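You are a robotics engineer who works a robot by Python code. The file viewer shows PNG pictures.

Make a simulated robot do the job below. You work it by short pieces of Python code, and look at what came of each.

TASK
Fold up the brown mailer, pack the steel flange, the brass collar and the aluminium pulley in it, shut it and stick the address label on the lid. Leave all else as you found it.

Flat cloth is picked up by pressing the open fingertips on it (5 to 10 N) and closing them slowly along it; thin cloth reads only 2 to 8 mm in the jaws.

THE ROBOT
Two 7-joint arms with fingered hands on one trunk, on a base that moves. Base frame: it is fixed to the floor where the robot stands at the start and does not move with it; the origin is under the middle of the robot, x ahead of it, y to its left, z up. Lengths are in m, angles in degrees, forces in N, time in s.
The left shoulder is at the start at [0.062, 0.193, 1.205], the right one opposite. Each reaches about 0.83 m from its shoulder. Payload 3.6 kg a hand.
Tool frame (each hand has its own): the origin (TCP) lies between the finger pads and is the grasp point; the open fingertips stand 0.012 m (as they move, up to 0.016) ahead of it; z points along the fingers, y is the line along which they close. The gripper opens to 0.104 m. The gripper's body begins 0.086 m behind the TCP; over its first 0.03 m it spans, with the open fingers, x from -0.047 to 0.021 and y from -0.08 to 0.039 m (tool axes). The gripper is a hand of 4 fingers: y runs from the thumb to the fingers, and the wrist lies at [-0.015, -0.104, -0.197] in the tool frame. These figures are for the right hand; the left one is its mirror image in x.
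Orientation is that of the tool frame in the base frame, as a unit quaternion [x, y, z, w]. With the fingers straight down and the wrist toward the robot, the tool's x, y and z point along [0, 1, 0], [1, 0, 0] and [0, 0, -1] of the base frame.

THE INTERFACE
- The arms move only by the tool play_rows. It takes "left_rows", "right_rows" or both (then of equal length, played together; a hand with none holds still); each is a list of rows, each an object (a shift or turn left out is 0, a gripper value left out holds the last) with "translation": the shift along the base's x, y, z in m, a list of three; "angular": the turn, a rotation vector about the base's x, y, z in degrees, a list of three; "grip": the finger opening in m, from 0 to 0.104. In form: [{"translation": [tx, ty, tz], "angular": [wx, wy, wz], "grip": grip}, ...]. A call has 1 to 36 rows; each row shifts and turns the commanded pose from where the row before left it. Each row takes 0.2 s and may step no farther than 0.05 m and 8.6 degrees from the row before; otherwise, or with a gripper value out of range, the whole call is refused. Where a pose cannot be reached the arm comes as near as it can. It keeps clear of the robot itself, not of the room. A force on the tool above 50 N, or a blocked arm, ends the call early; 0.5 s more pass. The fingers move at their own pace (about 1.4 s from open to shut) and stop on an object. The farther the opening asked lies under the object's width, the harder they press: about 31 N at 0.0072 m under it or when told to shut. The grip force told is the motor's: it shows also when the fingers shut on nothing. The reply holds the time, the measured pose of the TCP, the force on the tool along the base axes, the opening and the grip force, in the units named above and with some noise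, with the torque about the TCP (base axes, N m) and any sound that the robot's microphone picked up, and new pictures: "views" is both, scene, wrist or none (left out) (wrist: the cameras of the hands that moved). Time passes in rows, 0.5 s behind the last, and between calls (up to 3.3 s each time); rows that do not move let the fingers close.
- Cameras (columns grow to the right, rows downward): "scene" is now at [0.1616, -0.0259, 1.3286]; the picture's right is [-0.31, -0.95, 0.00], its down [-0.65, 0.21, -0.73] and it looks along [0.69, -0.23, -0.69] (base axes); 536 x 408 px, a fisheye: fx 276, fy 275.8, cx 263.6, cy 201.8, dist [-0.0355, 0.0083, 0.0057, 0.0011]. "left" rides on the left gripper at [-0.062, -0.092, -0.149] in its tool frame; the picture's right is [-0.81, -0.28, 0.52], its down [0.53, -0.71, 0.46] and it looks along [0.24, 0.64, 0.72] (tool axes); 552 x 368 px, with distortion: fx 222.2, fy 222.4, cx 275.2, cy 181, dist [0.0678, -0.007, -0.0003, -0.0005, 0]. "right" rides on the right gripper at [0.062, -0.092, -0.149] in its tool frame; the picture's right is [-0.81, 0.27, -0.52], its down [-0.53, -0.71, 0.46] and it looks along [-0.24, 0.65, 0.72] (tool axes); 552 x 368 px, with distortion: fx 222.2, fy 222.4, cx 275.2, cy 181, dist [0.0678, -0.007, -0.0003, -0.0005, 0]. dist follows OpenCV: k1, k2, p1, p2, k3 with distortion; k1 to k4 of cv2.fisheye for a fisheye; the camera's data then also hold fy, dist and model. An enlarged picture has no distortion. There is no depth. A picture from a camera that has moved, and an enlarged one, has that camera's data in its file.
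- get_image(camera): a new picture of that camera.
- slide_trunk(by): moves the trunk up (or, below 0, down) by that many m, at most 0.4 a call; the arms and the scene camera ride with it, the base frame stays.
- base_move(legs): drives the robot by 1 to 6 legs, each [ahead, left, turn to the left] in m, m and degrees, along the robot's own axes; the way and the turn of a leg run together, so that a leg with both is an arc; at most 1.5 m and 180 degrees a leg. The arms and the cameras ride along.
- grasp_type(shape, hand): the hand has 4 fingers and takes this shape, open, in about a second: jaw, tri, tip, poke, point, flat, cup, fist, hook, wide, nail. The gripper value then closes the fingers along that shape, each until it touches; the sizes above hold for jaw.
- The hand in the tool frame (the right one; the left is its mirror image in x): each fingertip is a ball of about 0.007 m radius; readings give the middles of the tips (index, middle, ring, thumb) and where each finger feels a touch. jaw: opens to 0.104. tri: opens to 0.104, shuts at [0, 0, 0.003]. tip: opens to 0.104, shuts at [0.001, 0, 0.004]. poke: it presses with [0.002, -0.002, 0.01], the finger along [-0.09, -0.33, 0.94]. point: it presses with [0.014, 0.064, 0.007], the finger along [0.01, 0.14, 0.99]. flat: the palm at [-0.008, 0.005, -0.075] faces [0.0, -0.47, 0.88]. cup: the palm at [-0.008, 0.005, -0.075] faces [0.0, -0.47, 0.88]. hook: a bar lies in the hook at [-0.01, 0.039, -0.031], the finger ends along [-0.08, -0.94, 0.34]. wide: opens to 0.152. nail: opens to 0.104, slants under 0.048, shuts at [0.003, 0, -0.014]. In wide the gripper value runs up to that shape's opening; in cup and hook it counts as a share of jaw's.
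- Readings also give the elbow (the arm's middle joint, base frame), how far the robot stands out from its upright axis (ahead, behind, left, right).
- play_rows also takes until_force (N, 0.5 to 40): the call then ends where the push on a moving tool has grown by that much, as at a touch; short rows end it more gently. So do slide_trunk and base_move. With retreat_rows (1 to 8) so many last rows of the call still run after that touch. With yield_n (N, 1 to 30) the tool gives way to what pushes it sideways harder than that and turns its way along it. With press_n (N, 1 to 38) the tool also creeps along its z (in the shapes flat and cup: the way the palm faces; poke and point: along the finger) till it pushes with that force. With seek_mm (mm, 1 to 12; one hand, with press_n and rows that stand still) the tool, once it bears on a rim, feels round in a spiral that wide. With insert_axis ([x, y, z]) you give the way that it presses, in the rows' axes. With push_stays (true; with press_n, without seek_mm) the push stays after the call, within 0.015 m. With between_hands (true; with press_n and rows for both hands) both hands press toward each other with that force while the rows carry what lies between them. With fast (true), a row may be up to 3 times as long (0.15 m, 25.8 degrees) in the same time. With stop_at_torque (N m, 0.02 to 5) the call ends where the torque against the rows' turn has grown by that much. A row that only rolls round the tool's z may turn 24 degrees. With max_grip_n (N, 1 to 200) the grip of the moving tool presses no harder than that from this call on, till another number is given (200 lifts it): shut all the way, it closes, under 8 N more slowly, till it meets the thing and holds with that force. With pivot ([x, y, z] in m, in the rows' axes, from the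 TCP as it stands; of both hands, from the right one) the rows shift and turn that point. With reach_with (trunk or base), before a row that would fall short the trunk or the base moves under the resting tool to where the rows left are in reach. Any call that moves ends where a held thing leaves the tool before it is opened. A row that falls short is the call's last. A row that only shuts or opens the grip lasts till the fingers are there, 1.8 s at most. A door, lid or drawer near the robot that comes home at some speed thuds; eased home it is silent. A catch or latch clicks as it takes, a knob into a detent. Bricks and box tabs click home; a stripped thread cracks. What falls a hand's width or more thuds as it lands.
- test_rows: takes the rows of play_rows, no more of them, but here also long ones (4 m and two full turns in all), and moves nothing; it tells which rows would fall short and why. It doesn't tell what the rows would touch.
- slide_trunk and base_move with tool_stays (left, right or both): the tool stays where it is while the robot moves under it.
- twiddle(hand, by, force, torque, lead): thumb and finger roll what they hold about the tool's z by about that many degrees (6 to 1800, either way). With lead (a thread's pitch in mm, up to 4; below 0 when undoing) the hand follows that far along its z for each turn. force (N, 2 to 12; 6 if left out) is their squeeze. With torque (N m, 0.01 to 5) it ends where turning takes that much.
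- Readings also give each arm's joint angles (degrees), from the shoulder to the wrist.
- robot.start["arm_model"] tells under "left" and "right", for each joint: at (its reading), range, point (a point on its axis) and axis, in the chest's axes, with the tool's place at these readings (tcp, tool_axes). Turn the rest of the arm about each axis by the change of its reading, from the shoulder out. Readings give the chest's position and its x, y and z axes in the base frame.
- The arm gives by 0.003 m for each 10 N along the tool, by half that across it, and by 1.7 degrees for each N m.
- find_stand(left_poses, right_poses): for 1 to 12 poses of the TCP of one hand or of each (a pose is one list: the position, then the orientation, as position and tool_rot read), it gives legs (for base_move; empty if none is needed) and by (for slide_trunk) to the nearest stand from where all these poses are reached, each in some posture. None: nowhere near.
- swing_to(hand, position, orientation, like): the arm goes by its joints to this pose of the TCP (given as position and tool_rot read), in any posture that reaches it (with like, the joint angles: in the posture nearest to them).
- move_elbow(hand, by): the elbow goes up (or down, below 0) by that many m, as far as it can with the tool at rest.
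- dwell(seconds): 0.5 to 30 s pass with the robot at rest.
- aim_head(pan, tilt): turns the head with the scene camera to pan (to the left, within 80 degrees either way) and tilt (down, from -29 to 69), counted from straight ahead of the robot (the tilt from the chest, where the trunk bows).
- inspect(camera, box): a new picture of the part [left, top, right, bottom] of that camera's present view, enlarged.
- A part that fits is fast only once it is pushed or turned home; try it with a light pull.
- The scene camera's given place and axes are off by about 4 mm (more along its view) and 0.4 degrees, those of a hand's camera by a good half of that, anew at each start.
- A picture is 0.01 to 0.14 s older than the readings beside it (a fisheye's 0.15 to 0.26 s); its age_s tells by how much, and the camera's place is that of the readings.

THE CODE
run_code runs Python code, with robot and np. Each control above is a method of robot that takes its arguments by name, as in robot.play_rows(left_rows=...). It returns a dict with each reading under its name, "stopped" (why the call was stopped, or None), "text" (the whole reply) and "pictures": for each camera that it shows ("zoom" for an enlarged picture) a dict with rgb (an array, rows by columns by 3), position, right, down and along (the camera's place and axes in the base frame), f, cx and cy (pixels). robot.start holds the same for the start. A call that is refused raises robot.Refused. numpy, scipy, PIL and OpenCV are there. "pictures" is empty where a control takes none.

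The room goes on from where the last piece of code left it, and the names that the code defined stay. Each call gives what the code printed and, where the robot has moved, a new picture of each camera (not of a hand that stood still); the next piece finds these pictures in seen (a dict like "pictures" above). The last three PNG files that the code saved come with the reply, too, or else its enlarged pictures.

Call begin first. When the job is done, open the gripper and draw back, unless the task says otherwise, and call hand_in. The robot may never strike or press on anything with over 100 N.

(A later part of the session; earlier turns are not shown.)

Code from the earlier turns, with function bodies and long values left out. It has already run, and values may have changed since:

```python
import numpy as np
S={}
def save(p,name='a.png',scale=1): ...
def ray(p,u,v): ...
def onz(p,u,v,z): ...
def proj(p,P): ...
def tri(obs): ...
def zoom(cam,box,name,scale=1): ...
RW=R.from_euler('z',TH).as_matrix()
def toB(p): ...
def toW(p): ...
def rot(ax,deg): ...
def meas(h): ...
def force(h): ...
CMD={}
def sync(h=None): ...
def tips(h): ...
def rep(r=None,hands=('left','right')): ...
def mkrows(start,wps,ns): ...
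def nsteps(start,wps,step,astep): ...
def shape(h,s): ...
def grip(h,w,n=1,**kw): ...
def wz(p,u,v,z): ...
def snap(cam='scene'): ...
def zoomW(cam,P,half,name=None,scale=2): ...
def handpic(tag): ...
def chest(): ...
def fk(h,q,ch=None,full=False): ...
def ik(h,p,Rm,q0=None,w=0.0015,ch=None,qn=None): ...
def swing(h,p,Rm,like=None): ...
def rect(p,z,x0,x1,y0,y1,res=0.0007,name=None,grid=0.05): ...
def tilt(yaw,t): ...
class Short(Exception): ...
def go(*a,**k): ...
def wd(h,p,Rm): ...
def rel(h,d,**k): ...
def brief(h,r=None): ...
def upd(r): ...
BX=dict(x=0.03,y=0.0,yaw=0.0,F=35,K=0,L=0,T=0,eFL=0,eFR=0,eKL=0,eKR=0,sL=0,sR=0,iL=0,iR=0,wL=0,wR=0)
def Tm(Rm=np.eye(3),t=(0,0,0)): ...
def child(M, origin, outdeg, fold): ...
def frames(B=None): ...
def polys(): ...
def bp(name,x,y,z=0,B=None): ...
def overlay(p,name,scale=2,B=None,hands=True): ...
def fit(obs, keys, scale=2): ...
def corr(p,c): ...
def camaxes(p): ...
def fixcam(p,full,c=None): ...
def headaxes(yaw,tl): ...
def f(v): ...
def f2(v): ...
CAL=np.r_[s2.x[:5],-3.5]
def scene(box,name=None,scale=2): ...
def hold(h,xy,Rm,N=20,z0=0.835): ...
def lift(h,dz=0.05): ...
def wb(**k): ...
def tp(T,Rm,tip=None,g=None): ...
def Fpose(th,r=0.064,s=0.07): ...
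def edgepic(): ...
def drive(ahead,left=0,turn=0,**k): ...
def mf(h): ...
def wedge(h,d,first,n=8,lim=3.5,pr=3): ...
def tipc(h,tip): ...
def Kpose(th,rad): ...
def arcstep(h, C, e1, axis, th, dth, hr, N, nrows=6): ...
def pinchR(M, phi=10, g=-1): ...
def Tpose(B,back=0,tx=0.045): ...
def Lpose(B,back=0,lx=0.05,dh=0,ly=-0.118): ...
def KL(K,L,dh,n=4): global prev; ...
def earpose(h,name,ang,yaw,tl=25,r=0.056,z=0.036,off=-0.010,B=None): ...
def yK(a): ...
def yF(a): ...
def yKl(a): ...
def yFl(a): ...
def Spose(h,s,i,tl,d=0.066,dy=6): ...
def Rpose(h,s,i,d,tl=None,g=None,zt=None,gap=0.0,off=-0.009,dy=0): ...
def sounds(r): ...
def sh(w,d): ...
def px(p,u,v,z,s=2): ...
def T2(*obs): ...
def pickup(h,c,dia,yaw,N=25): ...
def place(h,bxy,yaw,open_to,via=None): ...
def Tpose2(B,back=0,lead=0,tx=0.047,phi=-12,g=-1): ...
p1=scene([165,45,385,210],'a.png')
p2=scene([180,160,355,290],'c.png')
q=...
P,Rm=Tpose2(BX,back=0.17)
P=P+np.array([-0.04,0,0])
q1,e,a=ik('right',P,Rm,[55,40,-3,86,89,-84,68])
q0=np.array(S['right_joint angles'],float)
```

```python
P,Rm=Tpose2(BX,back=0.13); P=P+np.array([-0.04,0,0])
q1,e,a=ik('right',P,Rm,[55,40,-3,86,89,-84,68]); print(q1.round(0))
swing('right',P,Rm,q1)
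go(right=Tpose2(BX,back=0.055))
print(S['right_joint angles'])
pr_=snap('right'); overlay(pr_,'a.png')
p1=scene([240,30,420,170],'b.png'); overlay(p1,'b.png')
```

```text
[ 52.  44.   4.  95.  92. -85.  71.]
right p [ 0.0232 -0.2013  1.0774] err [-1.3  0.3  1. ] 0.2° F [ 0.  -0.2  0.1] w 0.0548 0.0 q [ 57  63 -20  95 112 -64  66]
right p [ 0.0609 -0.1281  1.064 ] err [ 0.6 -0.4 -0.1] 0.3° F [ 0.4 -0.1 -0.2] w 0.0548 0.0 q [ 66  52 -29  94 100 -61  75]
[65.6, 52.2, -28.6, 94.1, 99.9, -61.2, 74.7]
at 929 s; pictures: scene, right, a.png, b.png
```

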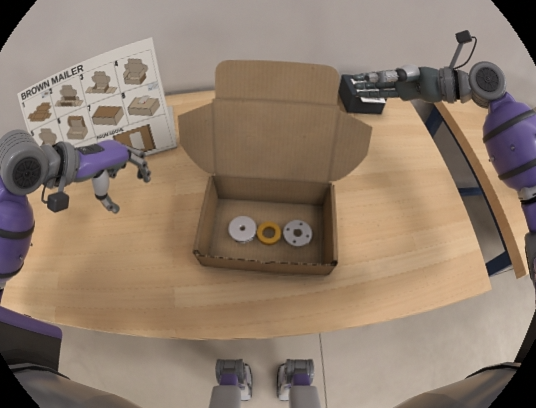

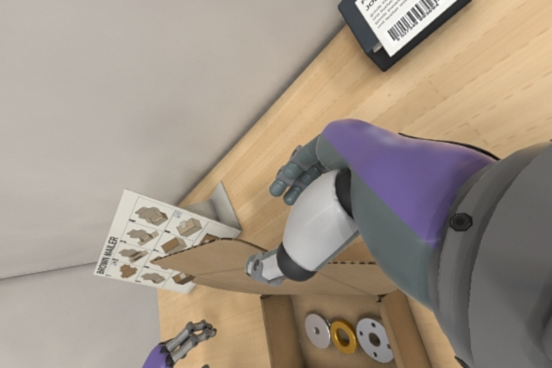

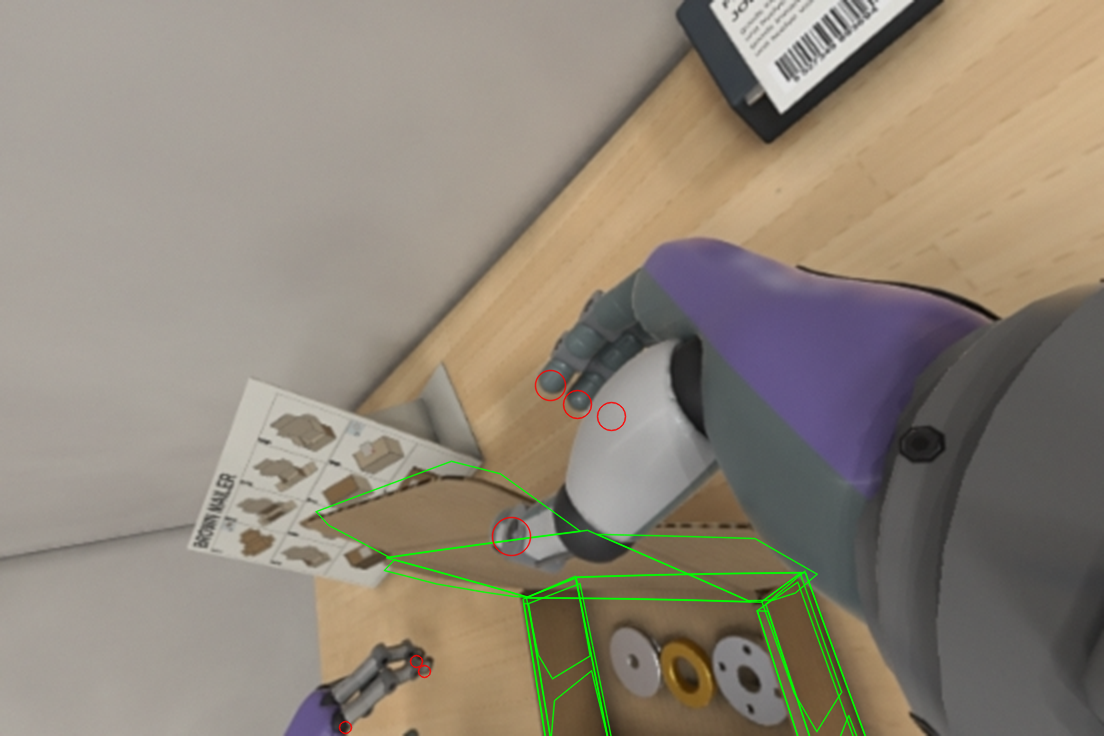

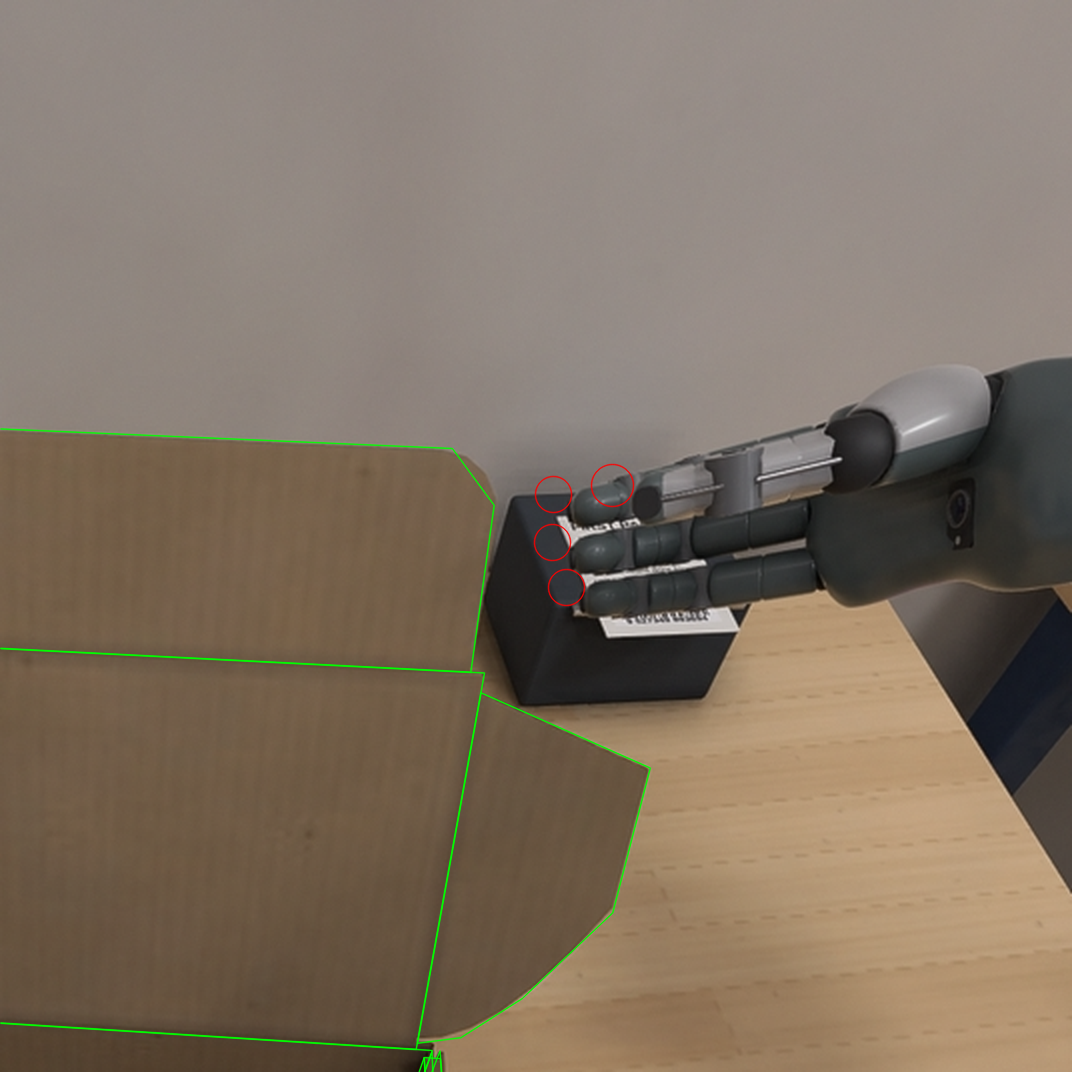

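```python
r=upd(robot.dwell(seconds=0.5)); print(r['text'][:1500])
print(CAL)
p1=scene([300,50,420,130],'b.png'); overlay(p1,'b.png')
p0=snap('scene'); overlay(p0,'c.png')
pz=robot.inspect(camera='right',box=[130,190,450,368])['pictures']['zoom']; overlay(pz,'a.png')
```

```text
t: 929.6
left_position: [0.9729, 0.2428, 0.9381]
left_tool_rot: [0.959, 0.282, -0.002, 0.001]
left_contact_force: [0.3, -0.1, 0.4]
left_mean force: [-0.06, 0.14, -0.16]
left_torque: [0.01, -0.01, -0.03]
left_grip_width: 0.0651
left_grip_force: 0.1
left_shape: tri
left_fingertips: [[-0.0088, 0.0388, 0.0038], [0.009, 0.0388, 0.0041], [0.0246, -0.0072, -0.0559], [0.0, -0.0398, 0.0037]]
left_joint angles: [23.5, 54.7, 3.8, 133.0, 60.9, -77.7, 4.9]
left_elbow: [0.7851, 0.5648, 1.0282]
right_position: [0.9307, -0.1948, 1.0643]
right_tool_rot: [0.742, 0.183, 0.395, -0.51]
right_contact_force: [0.8, -0.8, -0.7]
right_mean force: [0.11, -0.35, 0.38]
right_torque: [-0.02, 0.0, -0.01]
right_grip_width: 0.0548
right_grip_force: 0.0
right_shape: jaw
right_fingertips: [[0.0056, 0.0341, 0.0036], [-0.0106, 0.0339, 0.0046], [-0.0272, 0.0352, -0.0002], [-0.0001, -0.0347, 0.0027]]
right_joint angles: [65.6, 52.3, -28.6, 94.3, 99.8, -61.1, 74.8]
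right_elbow: [0.4983, -0.2774, 1.0716]
trunk travel left (down, up): [-0.437, 0.1]
robot x, y, heading: [0.5042, 0.1989, -26.7]
stands out: [0.617, 0.26, 0.527, 0.506]
chest position: [0.5419, 0.1838, 1.2145]
chest axes: [[0.8102, -0.4098, -0.419], [0.4513, 0.8923, 0.0], [0.3739, -0.1891, 0.908]]
head pan, tilt: [-0.1, 58.1]
[-0.5212 -0.1438 -0.1707 -0.6299 -0.5778 -3.5   ]
at 930 s; pictures: scene, b.png, c.png, a.png
```

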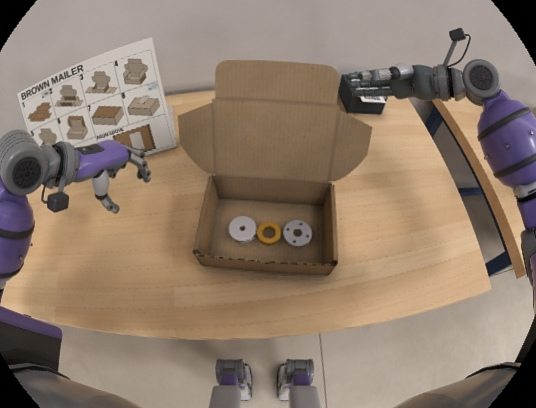

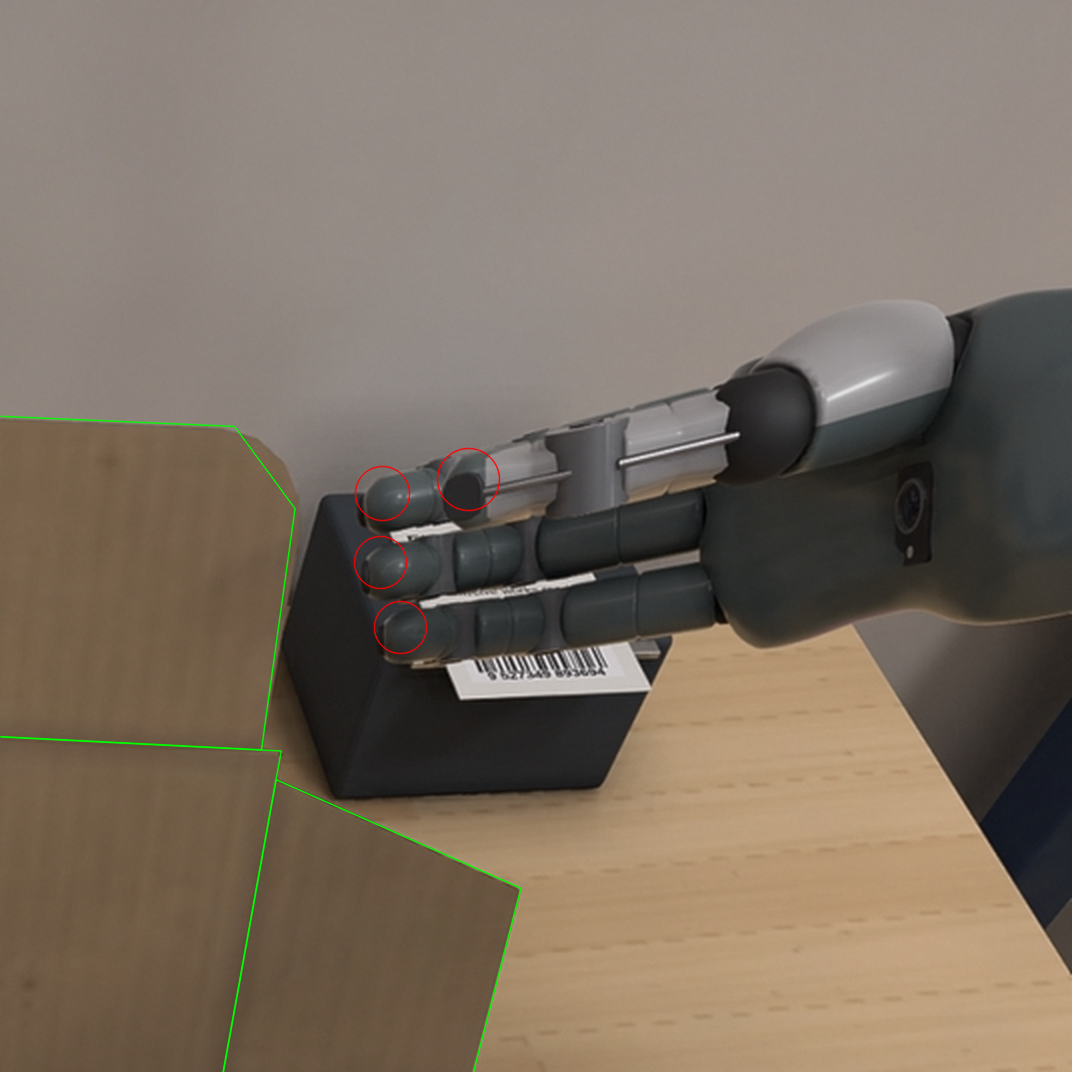

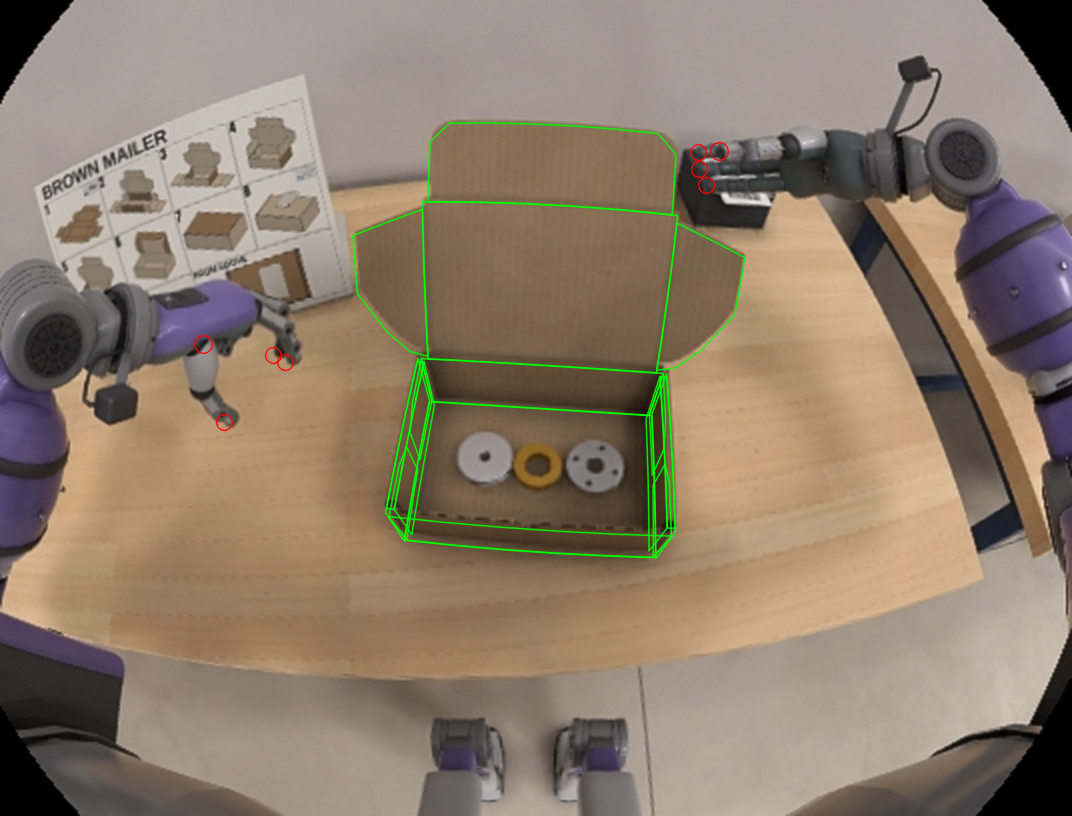

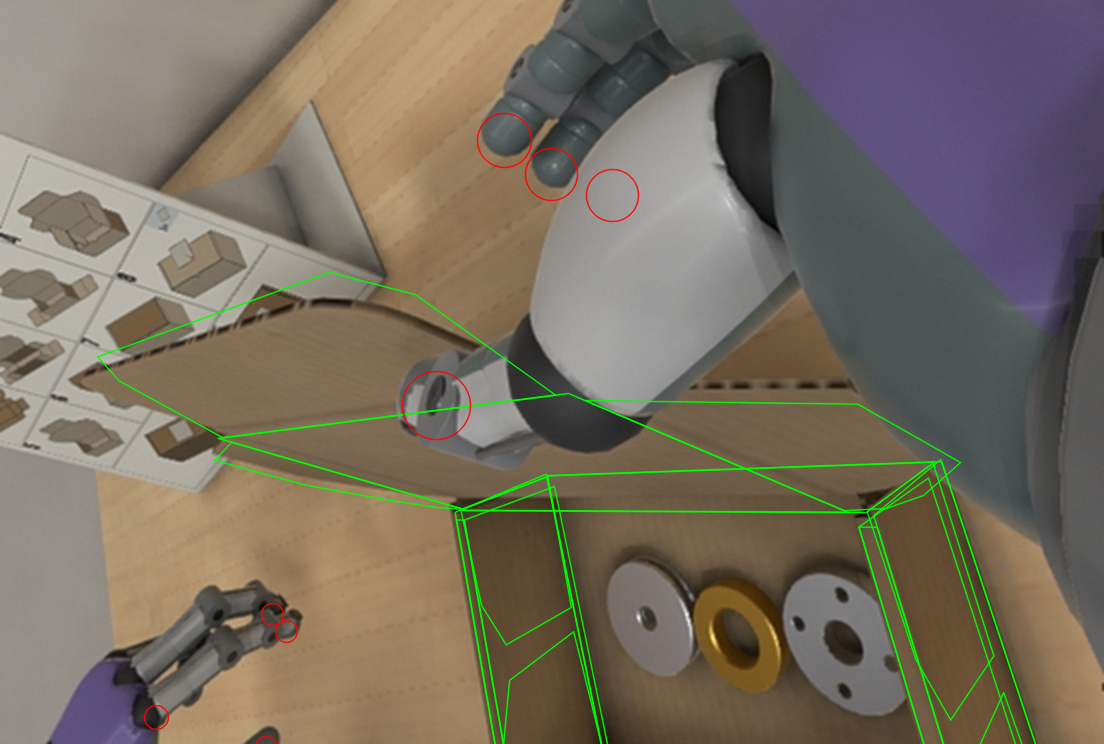

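```python
for T in (0,):
    B=wb(T=T,L=-26.5); overlay(pz,'a.png',B=B); p1=scene([165,45,385,210]); overlay(p1,'b.png',B=B)
```

```text
at 930 s; pictures: a.png, b.png
```

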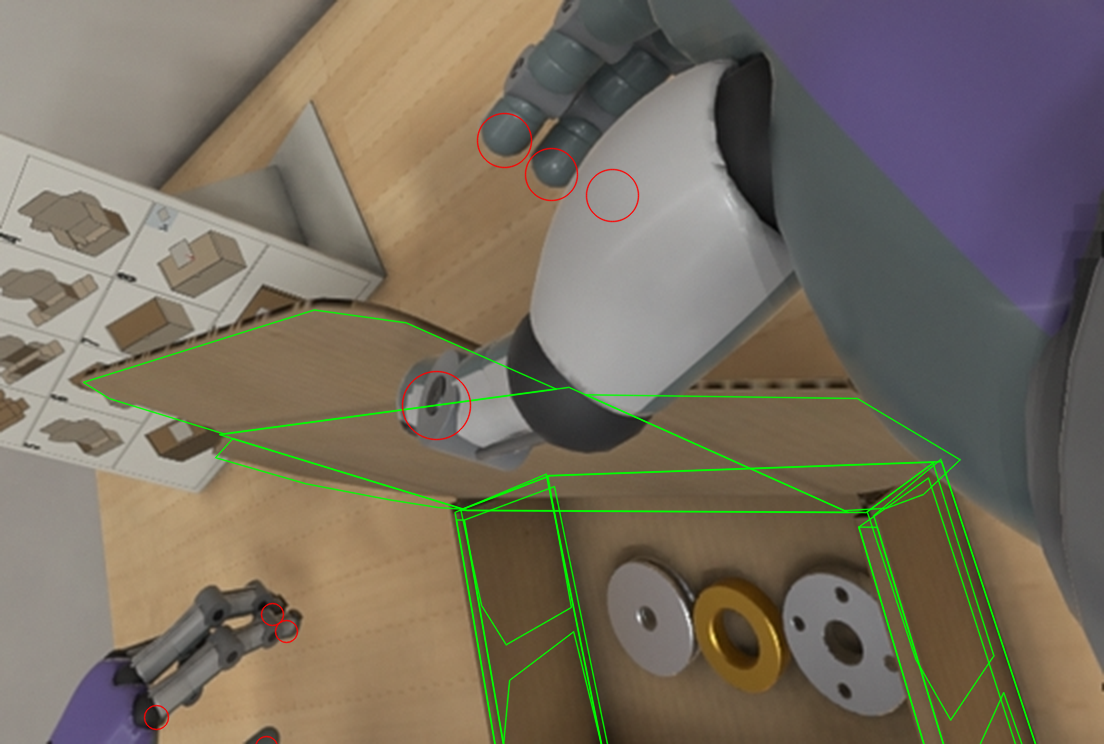

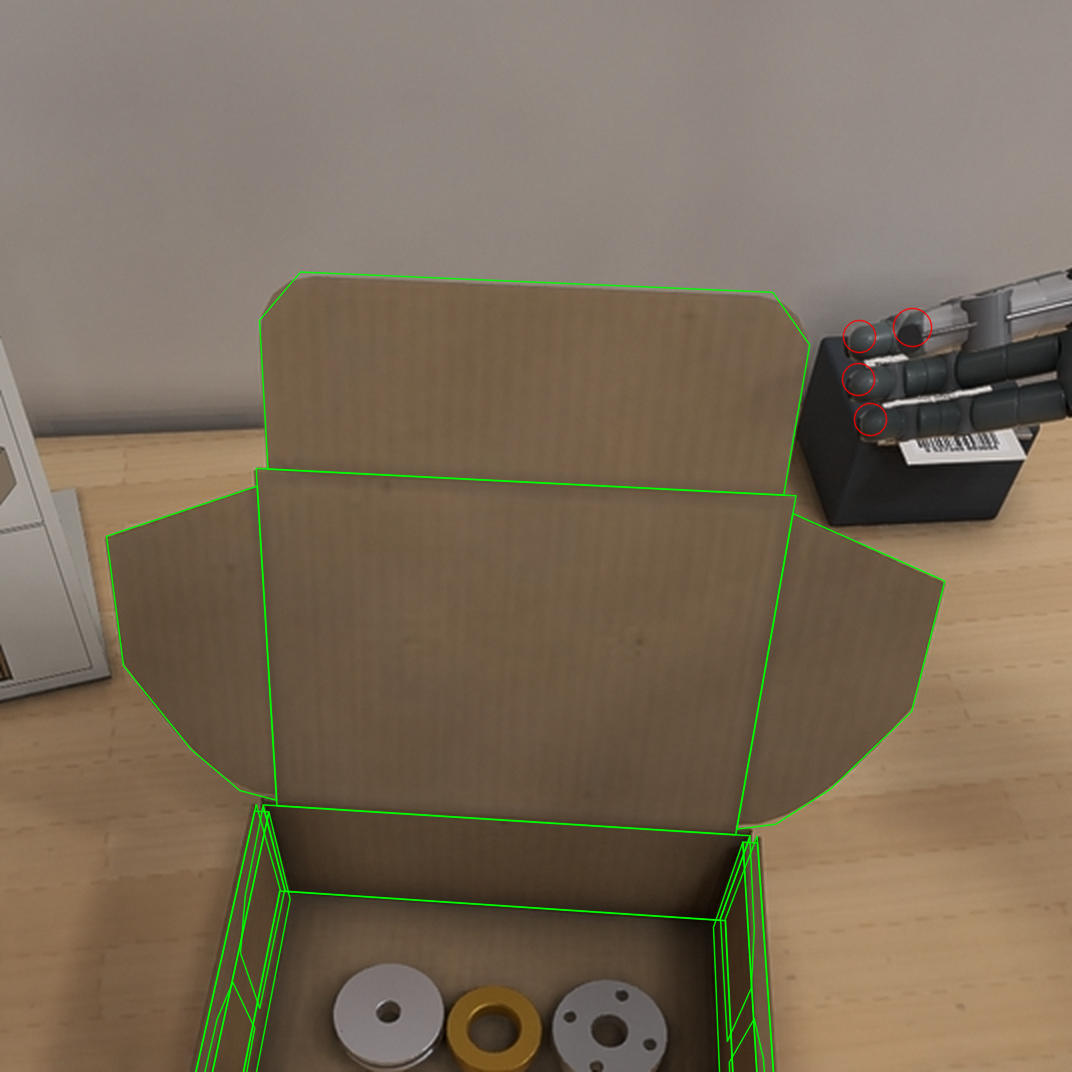

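```python
BX.update(T=0,L=-26.5)
go(right=[Tpose2(BX,back=0.05)],quiet=True)
go(right=[Tpose2(BX,back=0.0)],step=0.012,hold=2); brief('right')
r=grip('right',0.0,max_grip_n=31); r=rel('right',[0,0,0],hold=3); brief('right'); print(S['right_fingertips'],S['right_torque'])
p1=scene([220,30,420,200],'b.png'); overlay(p1,'b.png')
```

```text
| left_mean force: [0.0, -0.17, 0.03]
  | right_mean force: [0.25, -0.18, 0.37]
right p [ 0.0521 -0.0734  1.0602] err [ 0.1 -0.1  1.4] 0.4° F [0.9 0.1 0.4] w 0.0548 0.1 q [ 61  49 -30 104  89 -50  77]
right tips [[0.0848, -0.0711, 1.0486], [0.0213, -0.0685, 1.0757]] F [ 0.3 -0.   0.4] touch None
  | left_mean force: [-0.22, -0.15, 0.41]
  | right_mean force: [0.55, -0.31, 0.05]
  | right_touch: [[0.0074, 0.0005, 0.0025], [-0.0085, 0.0013, 0.0028], [-0.0271, 0.0009, -0.0005], [0.0004, -0.0023, 0.0022]]
right p [ 0.0516 -0.0743  1.0586] err [-0.3 -1.  -0.2] 0.4° F [-0.7  0.5  1.2] w 0.0009 31.6 q [ 61  50 -30 104  89 -50  77]
right tips [[0.0589, -0.0708, 1.0618], [0.0473, -0.0723, 1.0619]] F [ 0.6 -0.   0. ] touch [[0.0074, 0.0005, 0.0025], [-0.0085, 0.0013, 0.0028], [-0.0271, 0.0009, -0.0005], [0.0004, -0.0023, 0.0022]]
[[0.0068, 0.0047, 0.0027], [-0.0094, 0.0053, 0.0029], [-0.0276, 0.0051, 0.0], [0.0011, -0.0055, 0.0014]] [-0.07, -0.05, -0.03]
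at 936 s; pictures: scene, right, b.png
```

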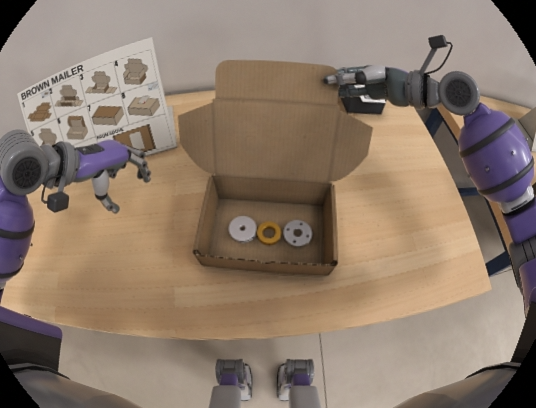

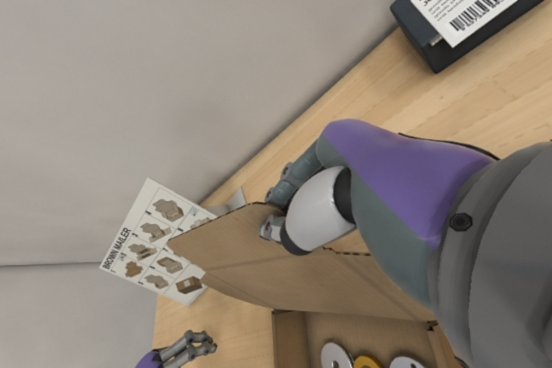

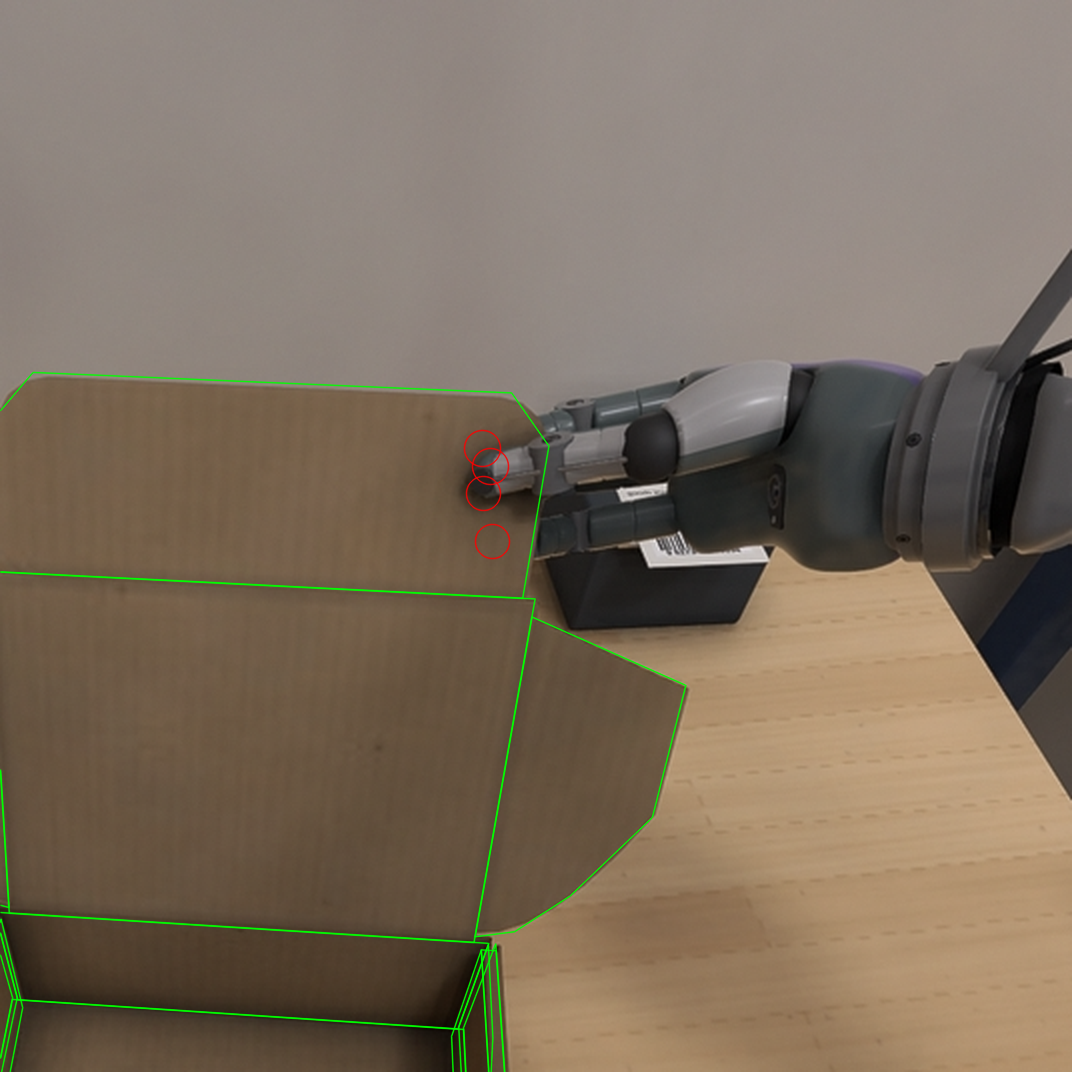

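```python
def st(h):
    t=(RW.T@np.array(S[h+'_torque'])); print('  F',(RW.T@np.array(S.get(h+'_mean force'))).round(1),'tq',t.round(2),'w',S[h+'_grip_width'],'q',np.round(S[h+'_joint angles']).tolist(),'touch',S.get(h+'_touch'))
for Ts in ([7,14,21],[29,37,45]):
    r=go(right=[Tpose2(wb(T=T),lead=min(T/4,6)) for T in Ts],astep=5,hold=3,quiet=True); st('right'); sounds(r)
BX['T']=45
r=upd(robot.dwell(seconds=0.5))
p1=scene([165,45,385,210]); overlay(p1,'b.png')
overlay(snap('right'),'a.png')
```

```text
F [0.7 0.2 2.1] tq [ 0.05  0.05 -0.04] w 0.0002 q [49.0, 51.0, -24.0, 111.0, 88.0, -30.0, 55.0] touch [[0.007, 0.0045, 0.0044], [-0.0078, -0.001, 0.002], [-0.025, -0.0062, -0.0024], [0.001, -0.0009, 0.0024]]
  F [ 2.6  0.3 11. ] tq [ 0.08  0.11 -0.14] w 0.0002 q [36.0, 41.0, -12.0, 112.0, 104.0, -26.0, 10.0] touch [[0.008, 0.0068, 0.0042], [-0.0074, -0.0014, 0.0025], None, [0.0019, 0.0006, 0.0029]]
at 940 s; pictures: scene, right, b.png, a.png
```

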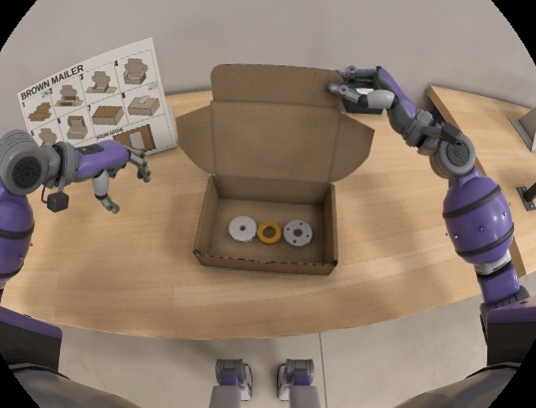

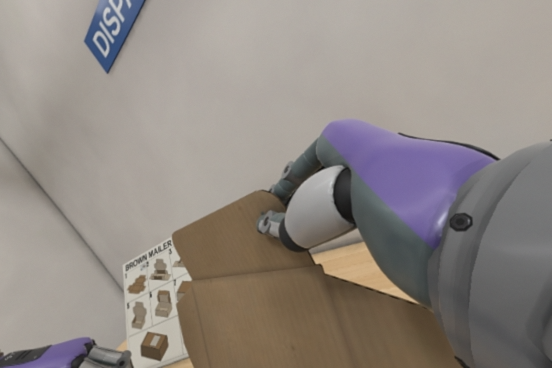

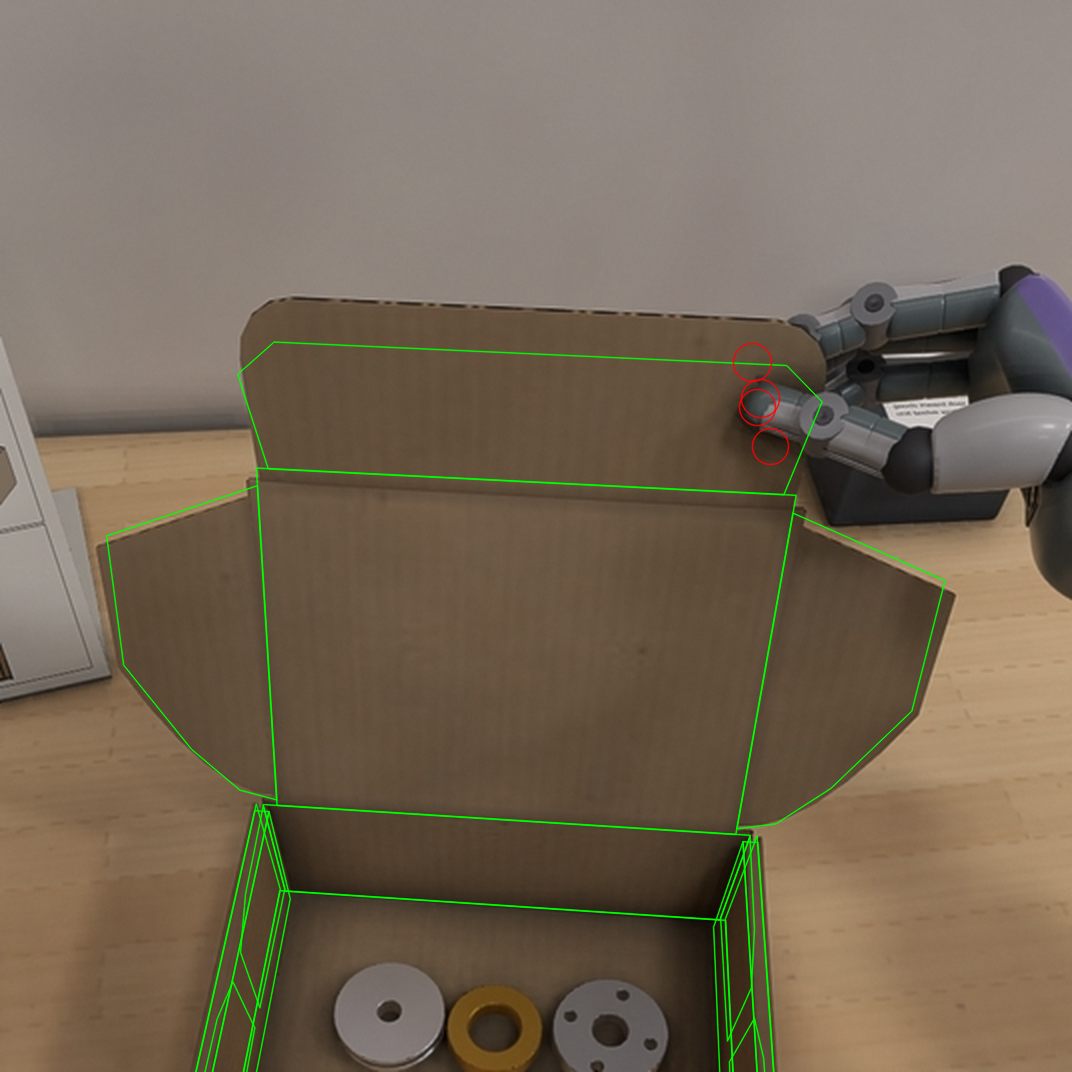

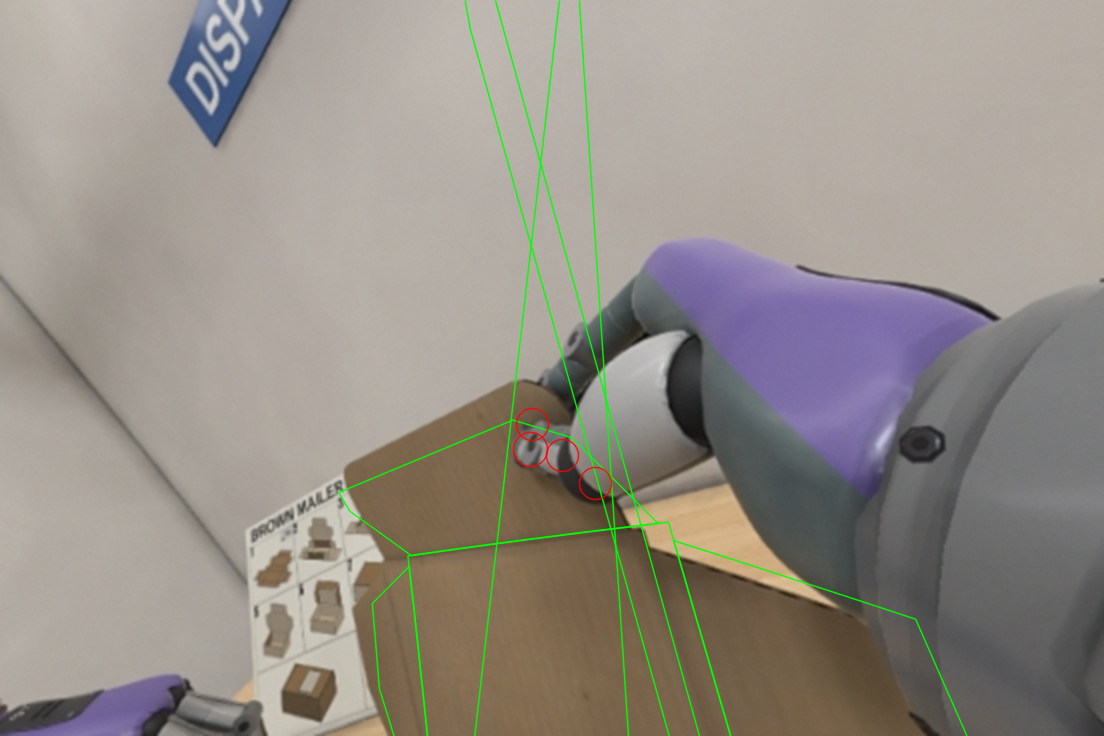

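```python
pw=snap('right')
obs=[(p1,247,480,'L',0.156,0.112),(p1,805,510,'L',0.156,-0.112),(p1,97,547,'wL',0.068,-0.125),(p1,955,595,'wR',0.068,0.125),
     (p1,290,298,'T',0.072,0.090),(p1,785,322,'T',0.072,-0.090),(pw,515,381,'T',0.072,-0.090),(pw,643,529,'L',0.156,-0.112)]
fit(obs,['L','T'])
overlay(p1,'b.png'); overlay(pw,'a.png')
def inpanel(name,P,B=None): return (np.linalg.inv(frames(B)[name])@np.r_[P,1])[:3]
print([inpanel('T',t).round(4).tolist() for t in tips('right')], inpanel('T',meas('right')[0]).round(4))
```

```text
{'L': -20.1923, 'T': 16.7856} res [ -1.  -3.  -2.  -5.  -2.  -3.  -1.  -5. -15.  -3.   6.  -5.   1.   3.   2.   5.]
[[0.0529, -0.0811, -0.0055], [0.0356, -0.0869, -0.0064], [0.0201, -0.0952, -0.0072], [0.0458, -0.0847, 0.0055]] [ 0.0437 -0.087   0.0012]
at 940 s; pictures: b.png, a.png
```

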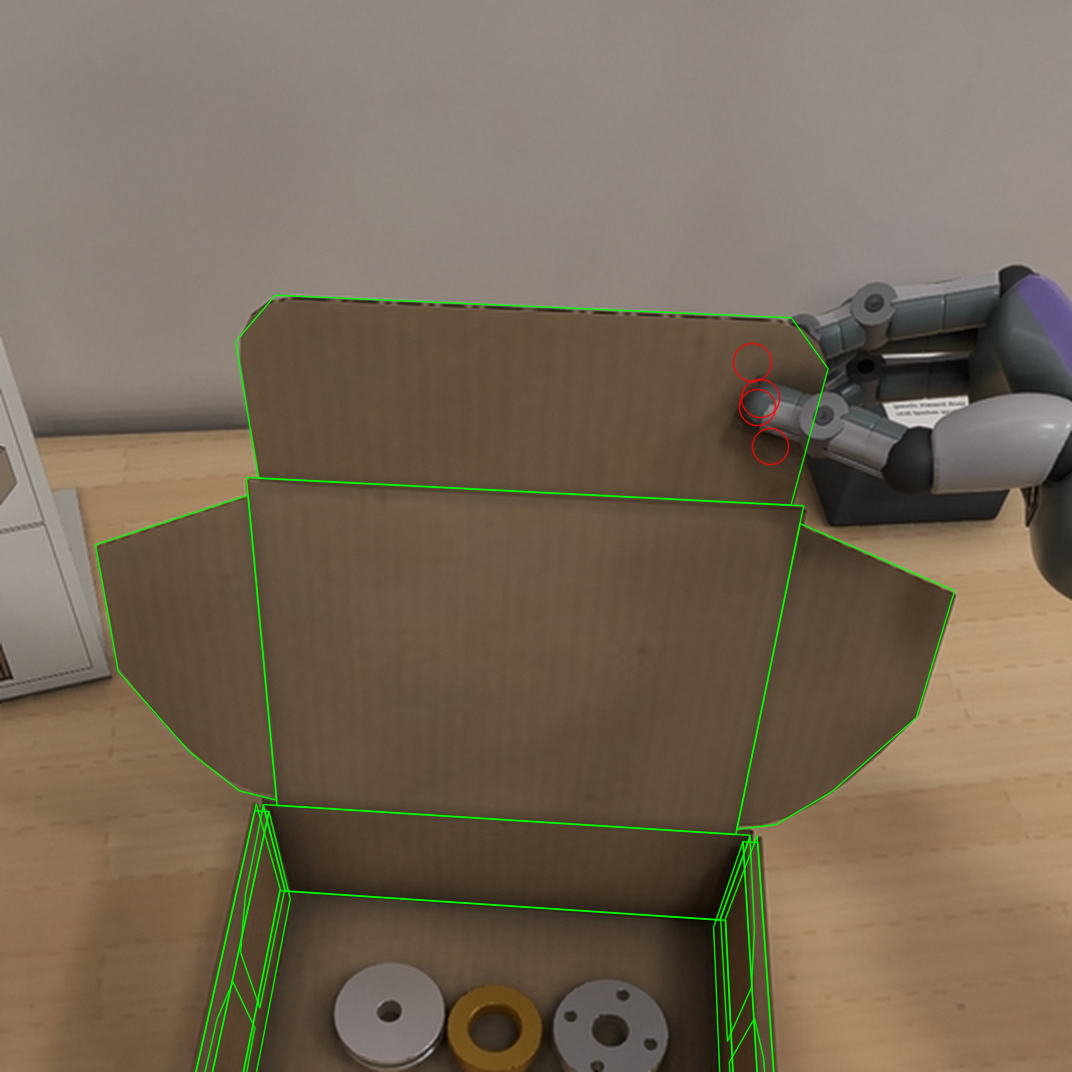

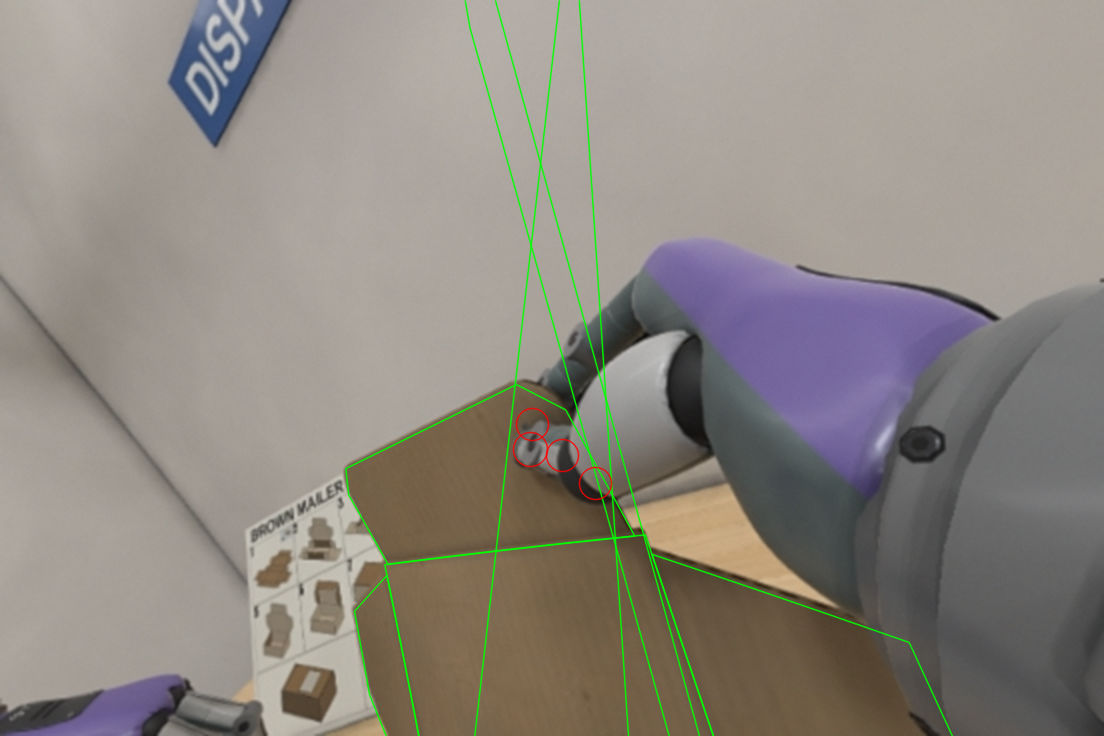

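```python
def Tp(T,L,lead,tx=0.042): return Tpose2(wb(T=T,L=L),lead=lead,tx=tx)
print((Tp(17,-20.2,28,0.041)[0]-CMD['right'][0]).round(4))
for seg in ([(27,-21,25,0.041),(37,-22,22,0.042)],[(48,-23,19,0.042),(60,-24,16,0.043)]):
    r=go(right=[Tp(*s) for s in seg],astep=4,hold=3,quiet=True); st('right'); sounds(r)
BX.update(T=60,L=-24)
r=upd(robot.dwell(seconds=0.5))
p1=scene([165,45,385,210]); overlay(p1,'b.png')
pw=snap('right'); overlay(pw,'a.png')
```

```text
[ 0.0016 -0.0001  0.0029]
  F [ 1.4 -0.2  8.4] tq [ 0.07  0.21 -0.12] w 0.0003 q [32.0, 30.0, -4.0, 110.0, 112.0, -34.0, -14.0] touch [[0.0072, 0.0073, 0.0049], [-0.0072, -0.0012, 0.0023], None, [0.0014, -0.0003, 0.0018]]
  F [ 1.  -0.4  6.7] tq [ 0.06  0.08 -0.07] w 0.0007 q [30.0, 19.0, 3.0, 106.0, 120.0, -46.0, -39.0] touch [[0.0078, 0.0062, 0.0046], [-0.0081, 0.0005, 0.0022], [-0.0251, -0.0064, -0.003], [0.0007, 0.0005, 0.002]]
at 944 s; pictures: scene, right, b.png, a.png
```

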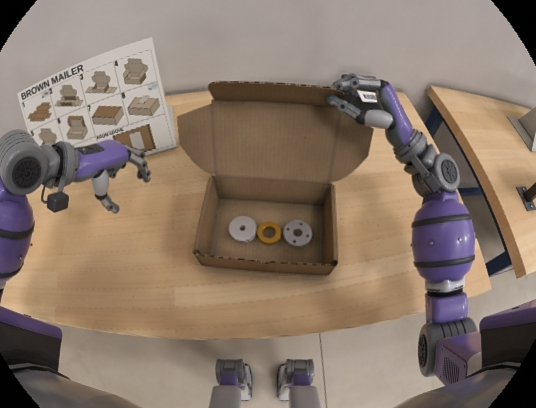

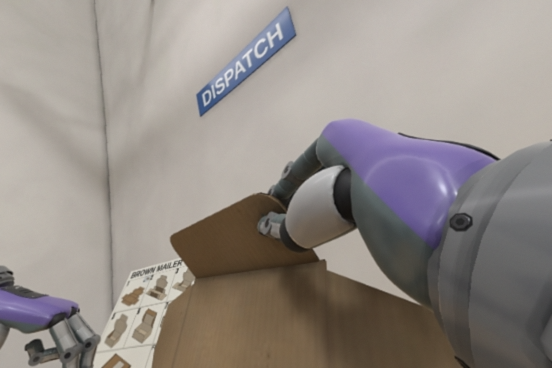

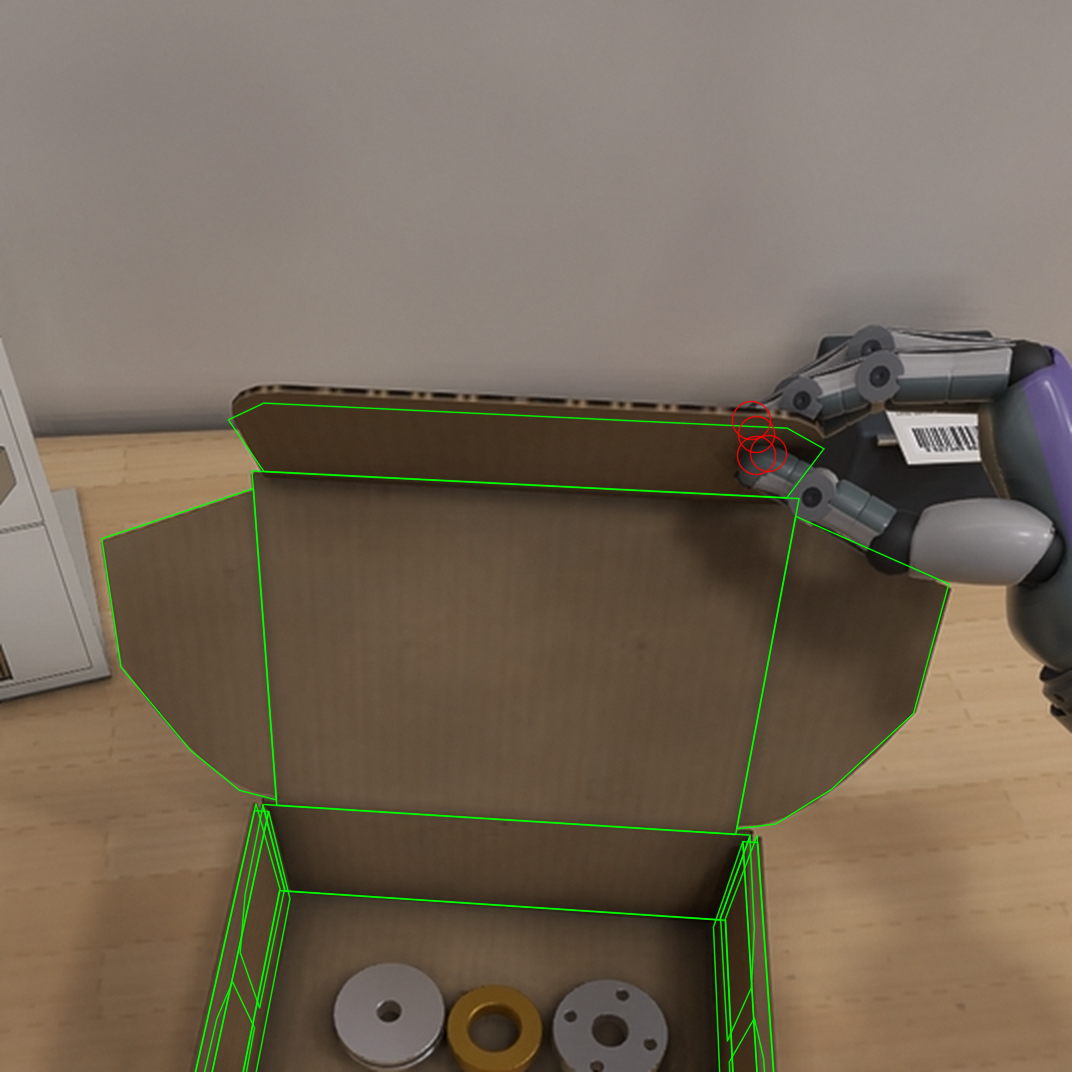

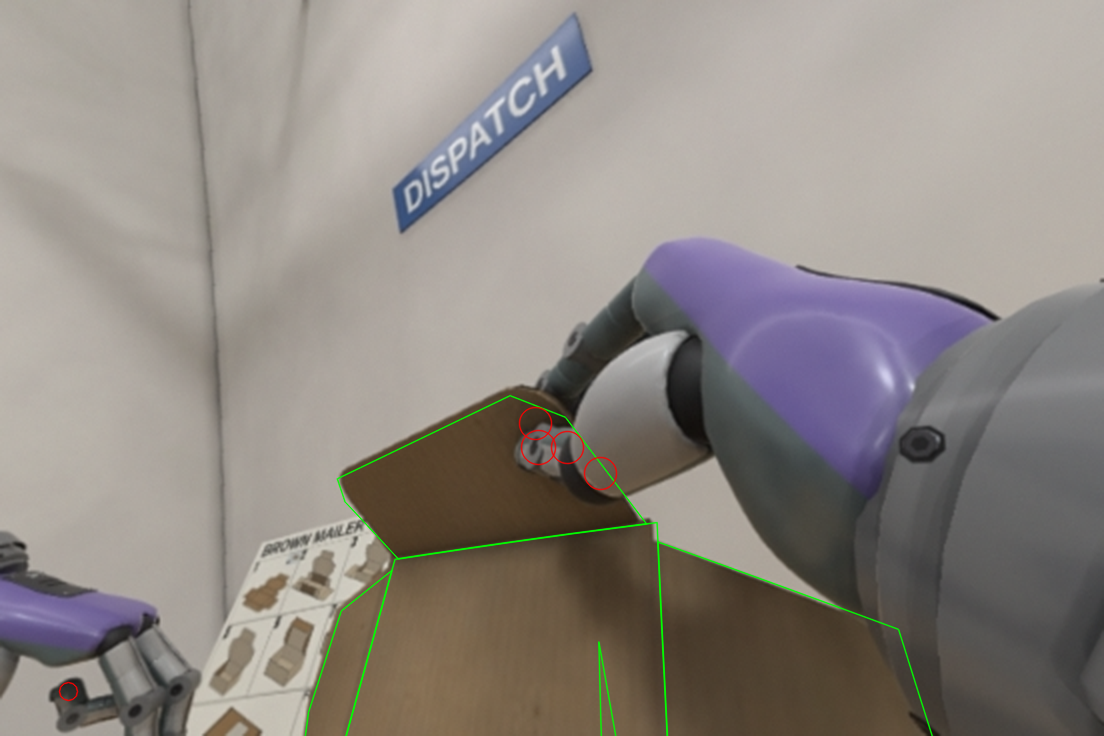

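```python
for seg in ([(71,-24,13,0.043),(82,-24,10,0.044)],[(93,-24,7,0.044),(104,-24,4,0.044)]):
    r=go(right=[Tp(*s) for s in seg],astep=4,hold=3,quiet=True); st('right'); sounds(r)
BX.update(T=100,L=-24)
r=upd(robot.dwell(seconds=0.5))
p1=scene([165,45,385,210]); overlay(p1,'b.png')
pw=snap('right'); overlay(pw,'a.png')
```

```text
F [ 1.3 -1.   7.2] tq [ 0.01 -0.07 -0.01] w 0.0 q [31.0, 11.0, 8.0, 99.0, 126.0, -60.0, -61.0] touch [[0.0066, 0.0049, 0.0035], [-0.009, 0.0004, 0.0028], [-0.0242, -0.0044, -0.0014], [-0.0001, 0.0001, 0.0027]]
  F [ 1.2 -0.9  6.6] tq [ 0.03 -0.1  -0.03] w 0.0 q [35.0, 10.0, 7.0, 89.0, 133.0, -73.0, -81.0] touch [[0.0079, 0.0034, 0.0041], [-0.0099, 0.0011, 0.0035], [-0.0261, -0.0025, -0.0021], [0.0006, -0.0005, 0.0017]]
at 947 s; pictures: scene, right, b.png, a.png
```

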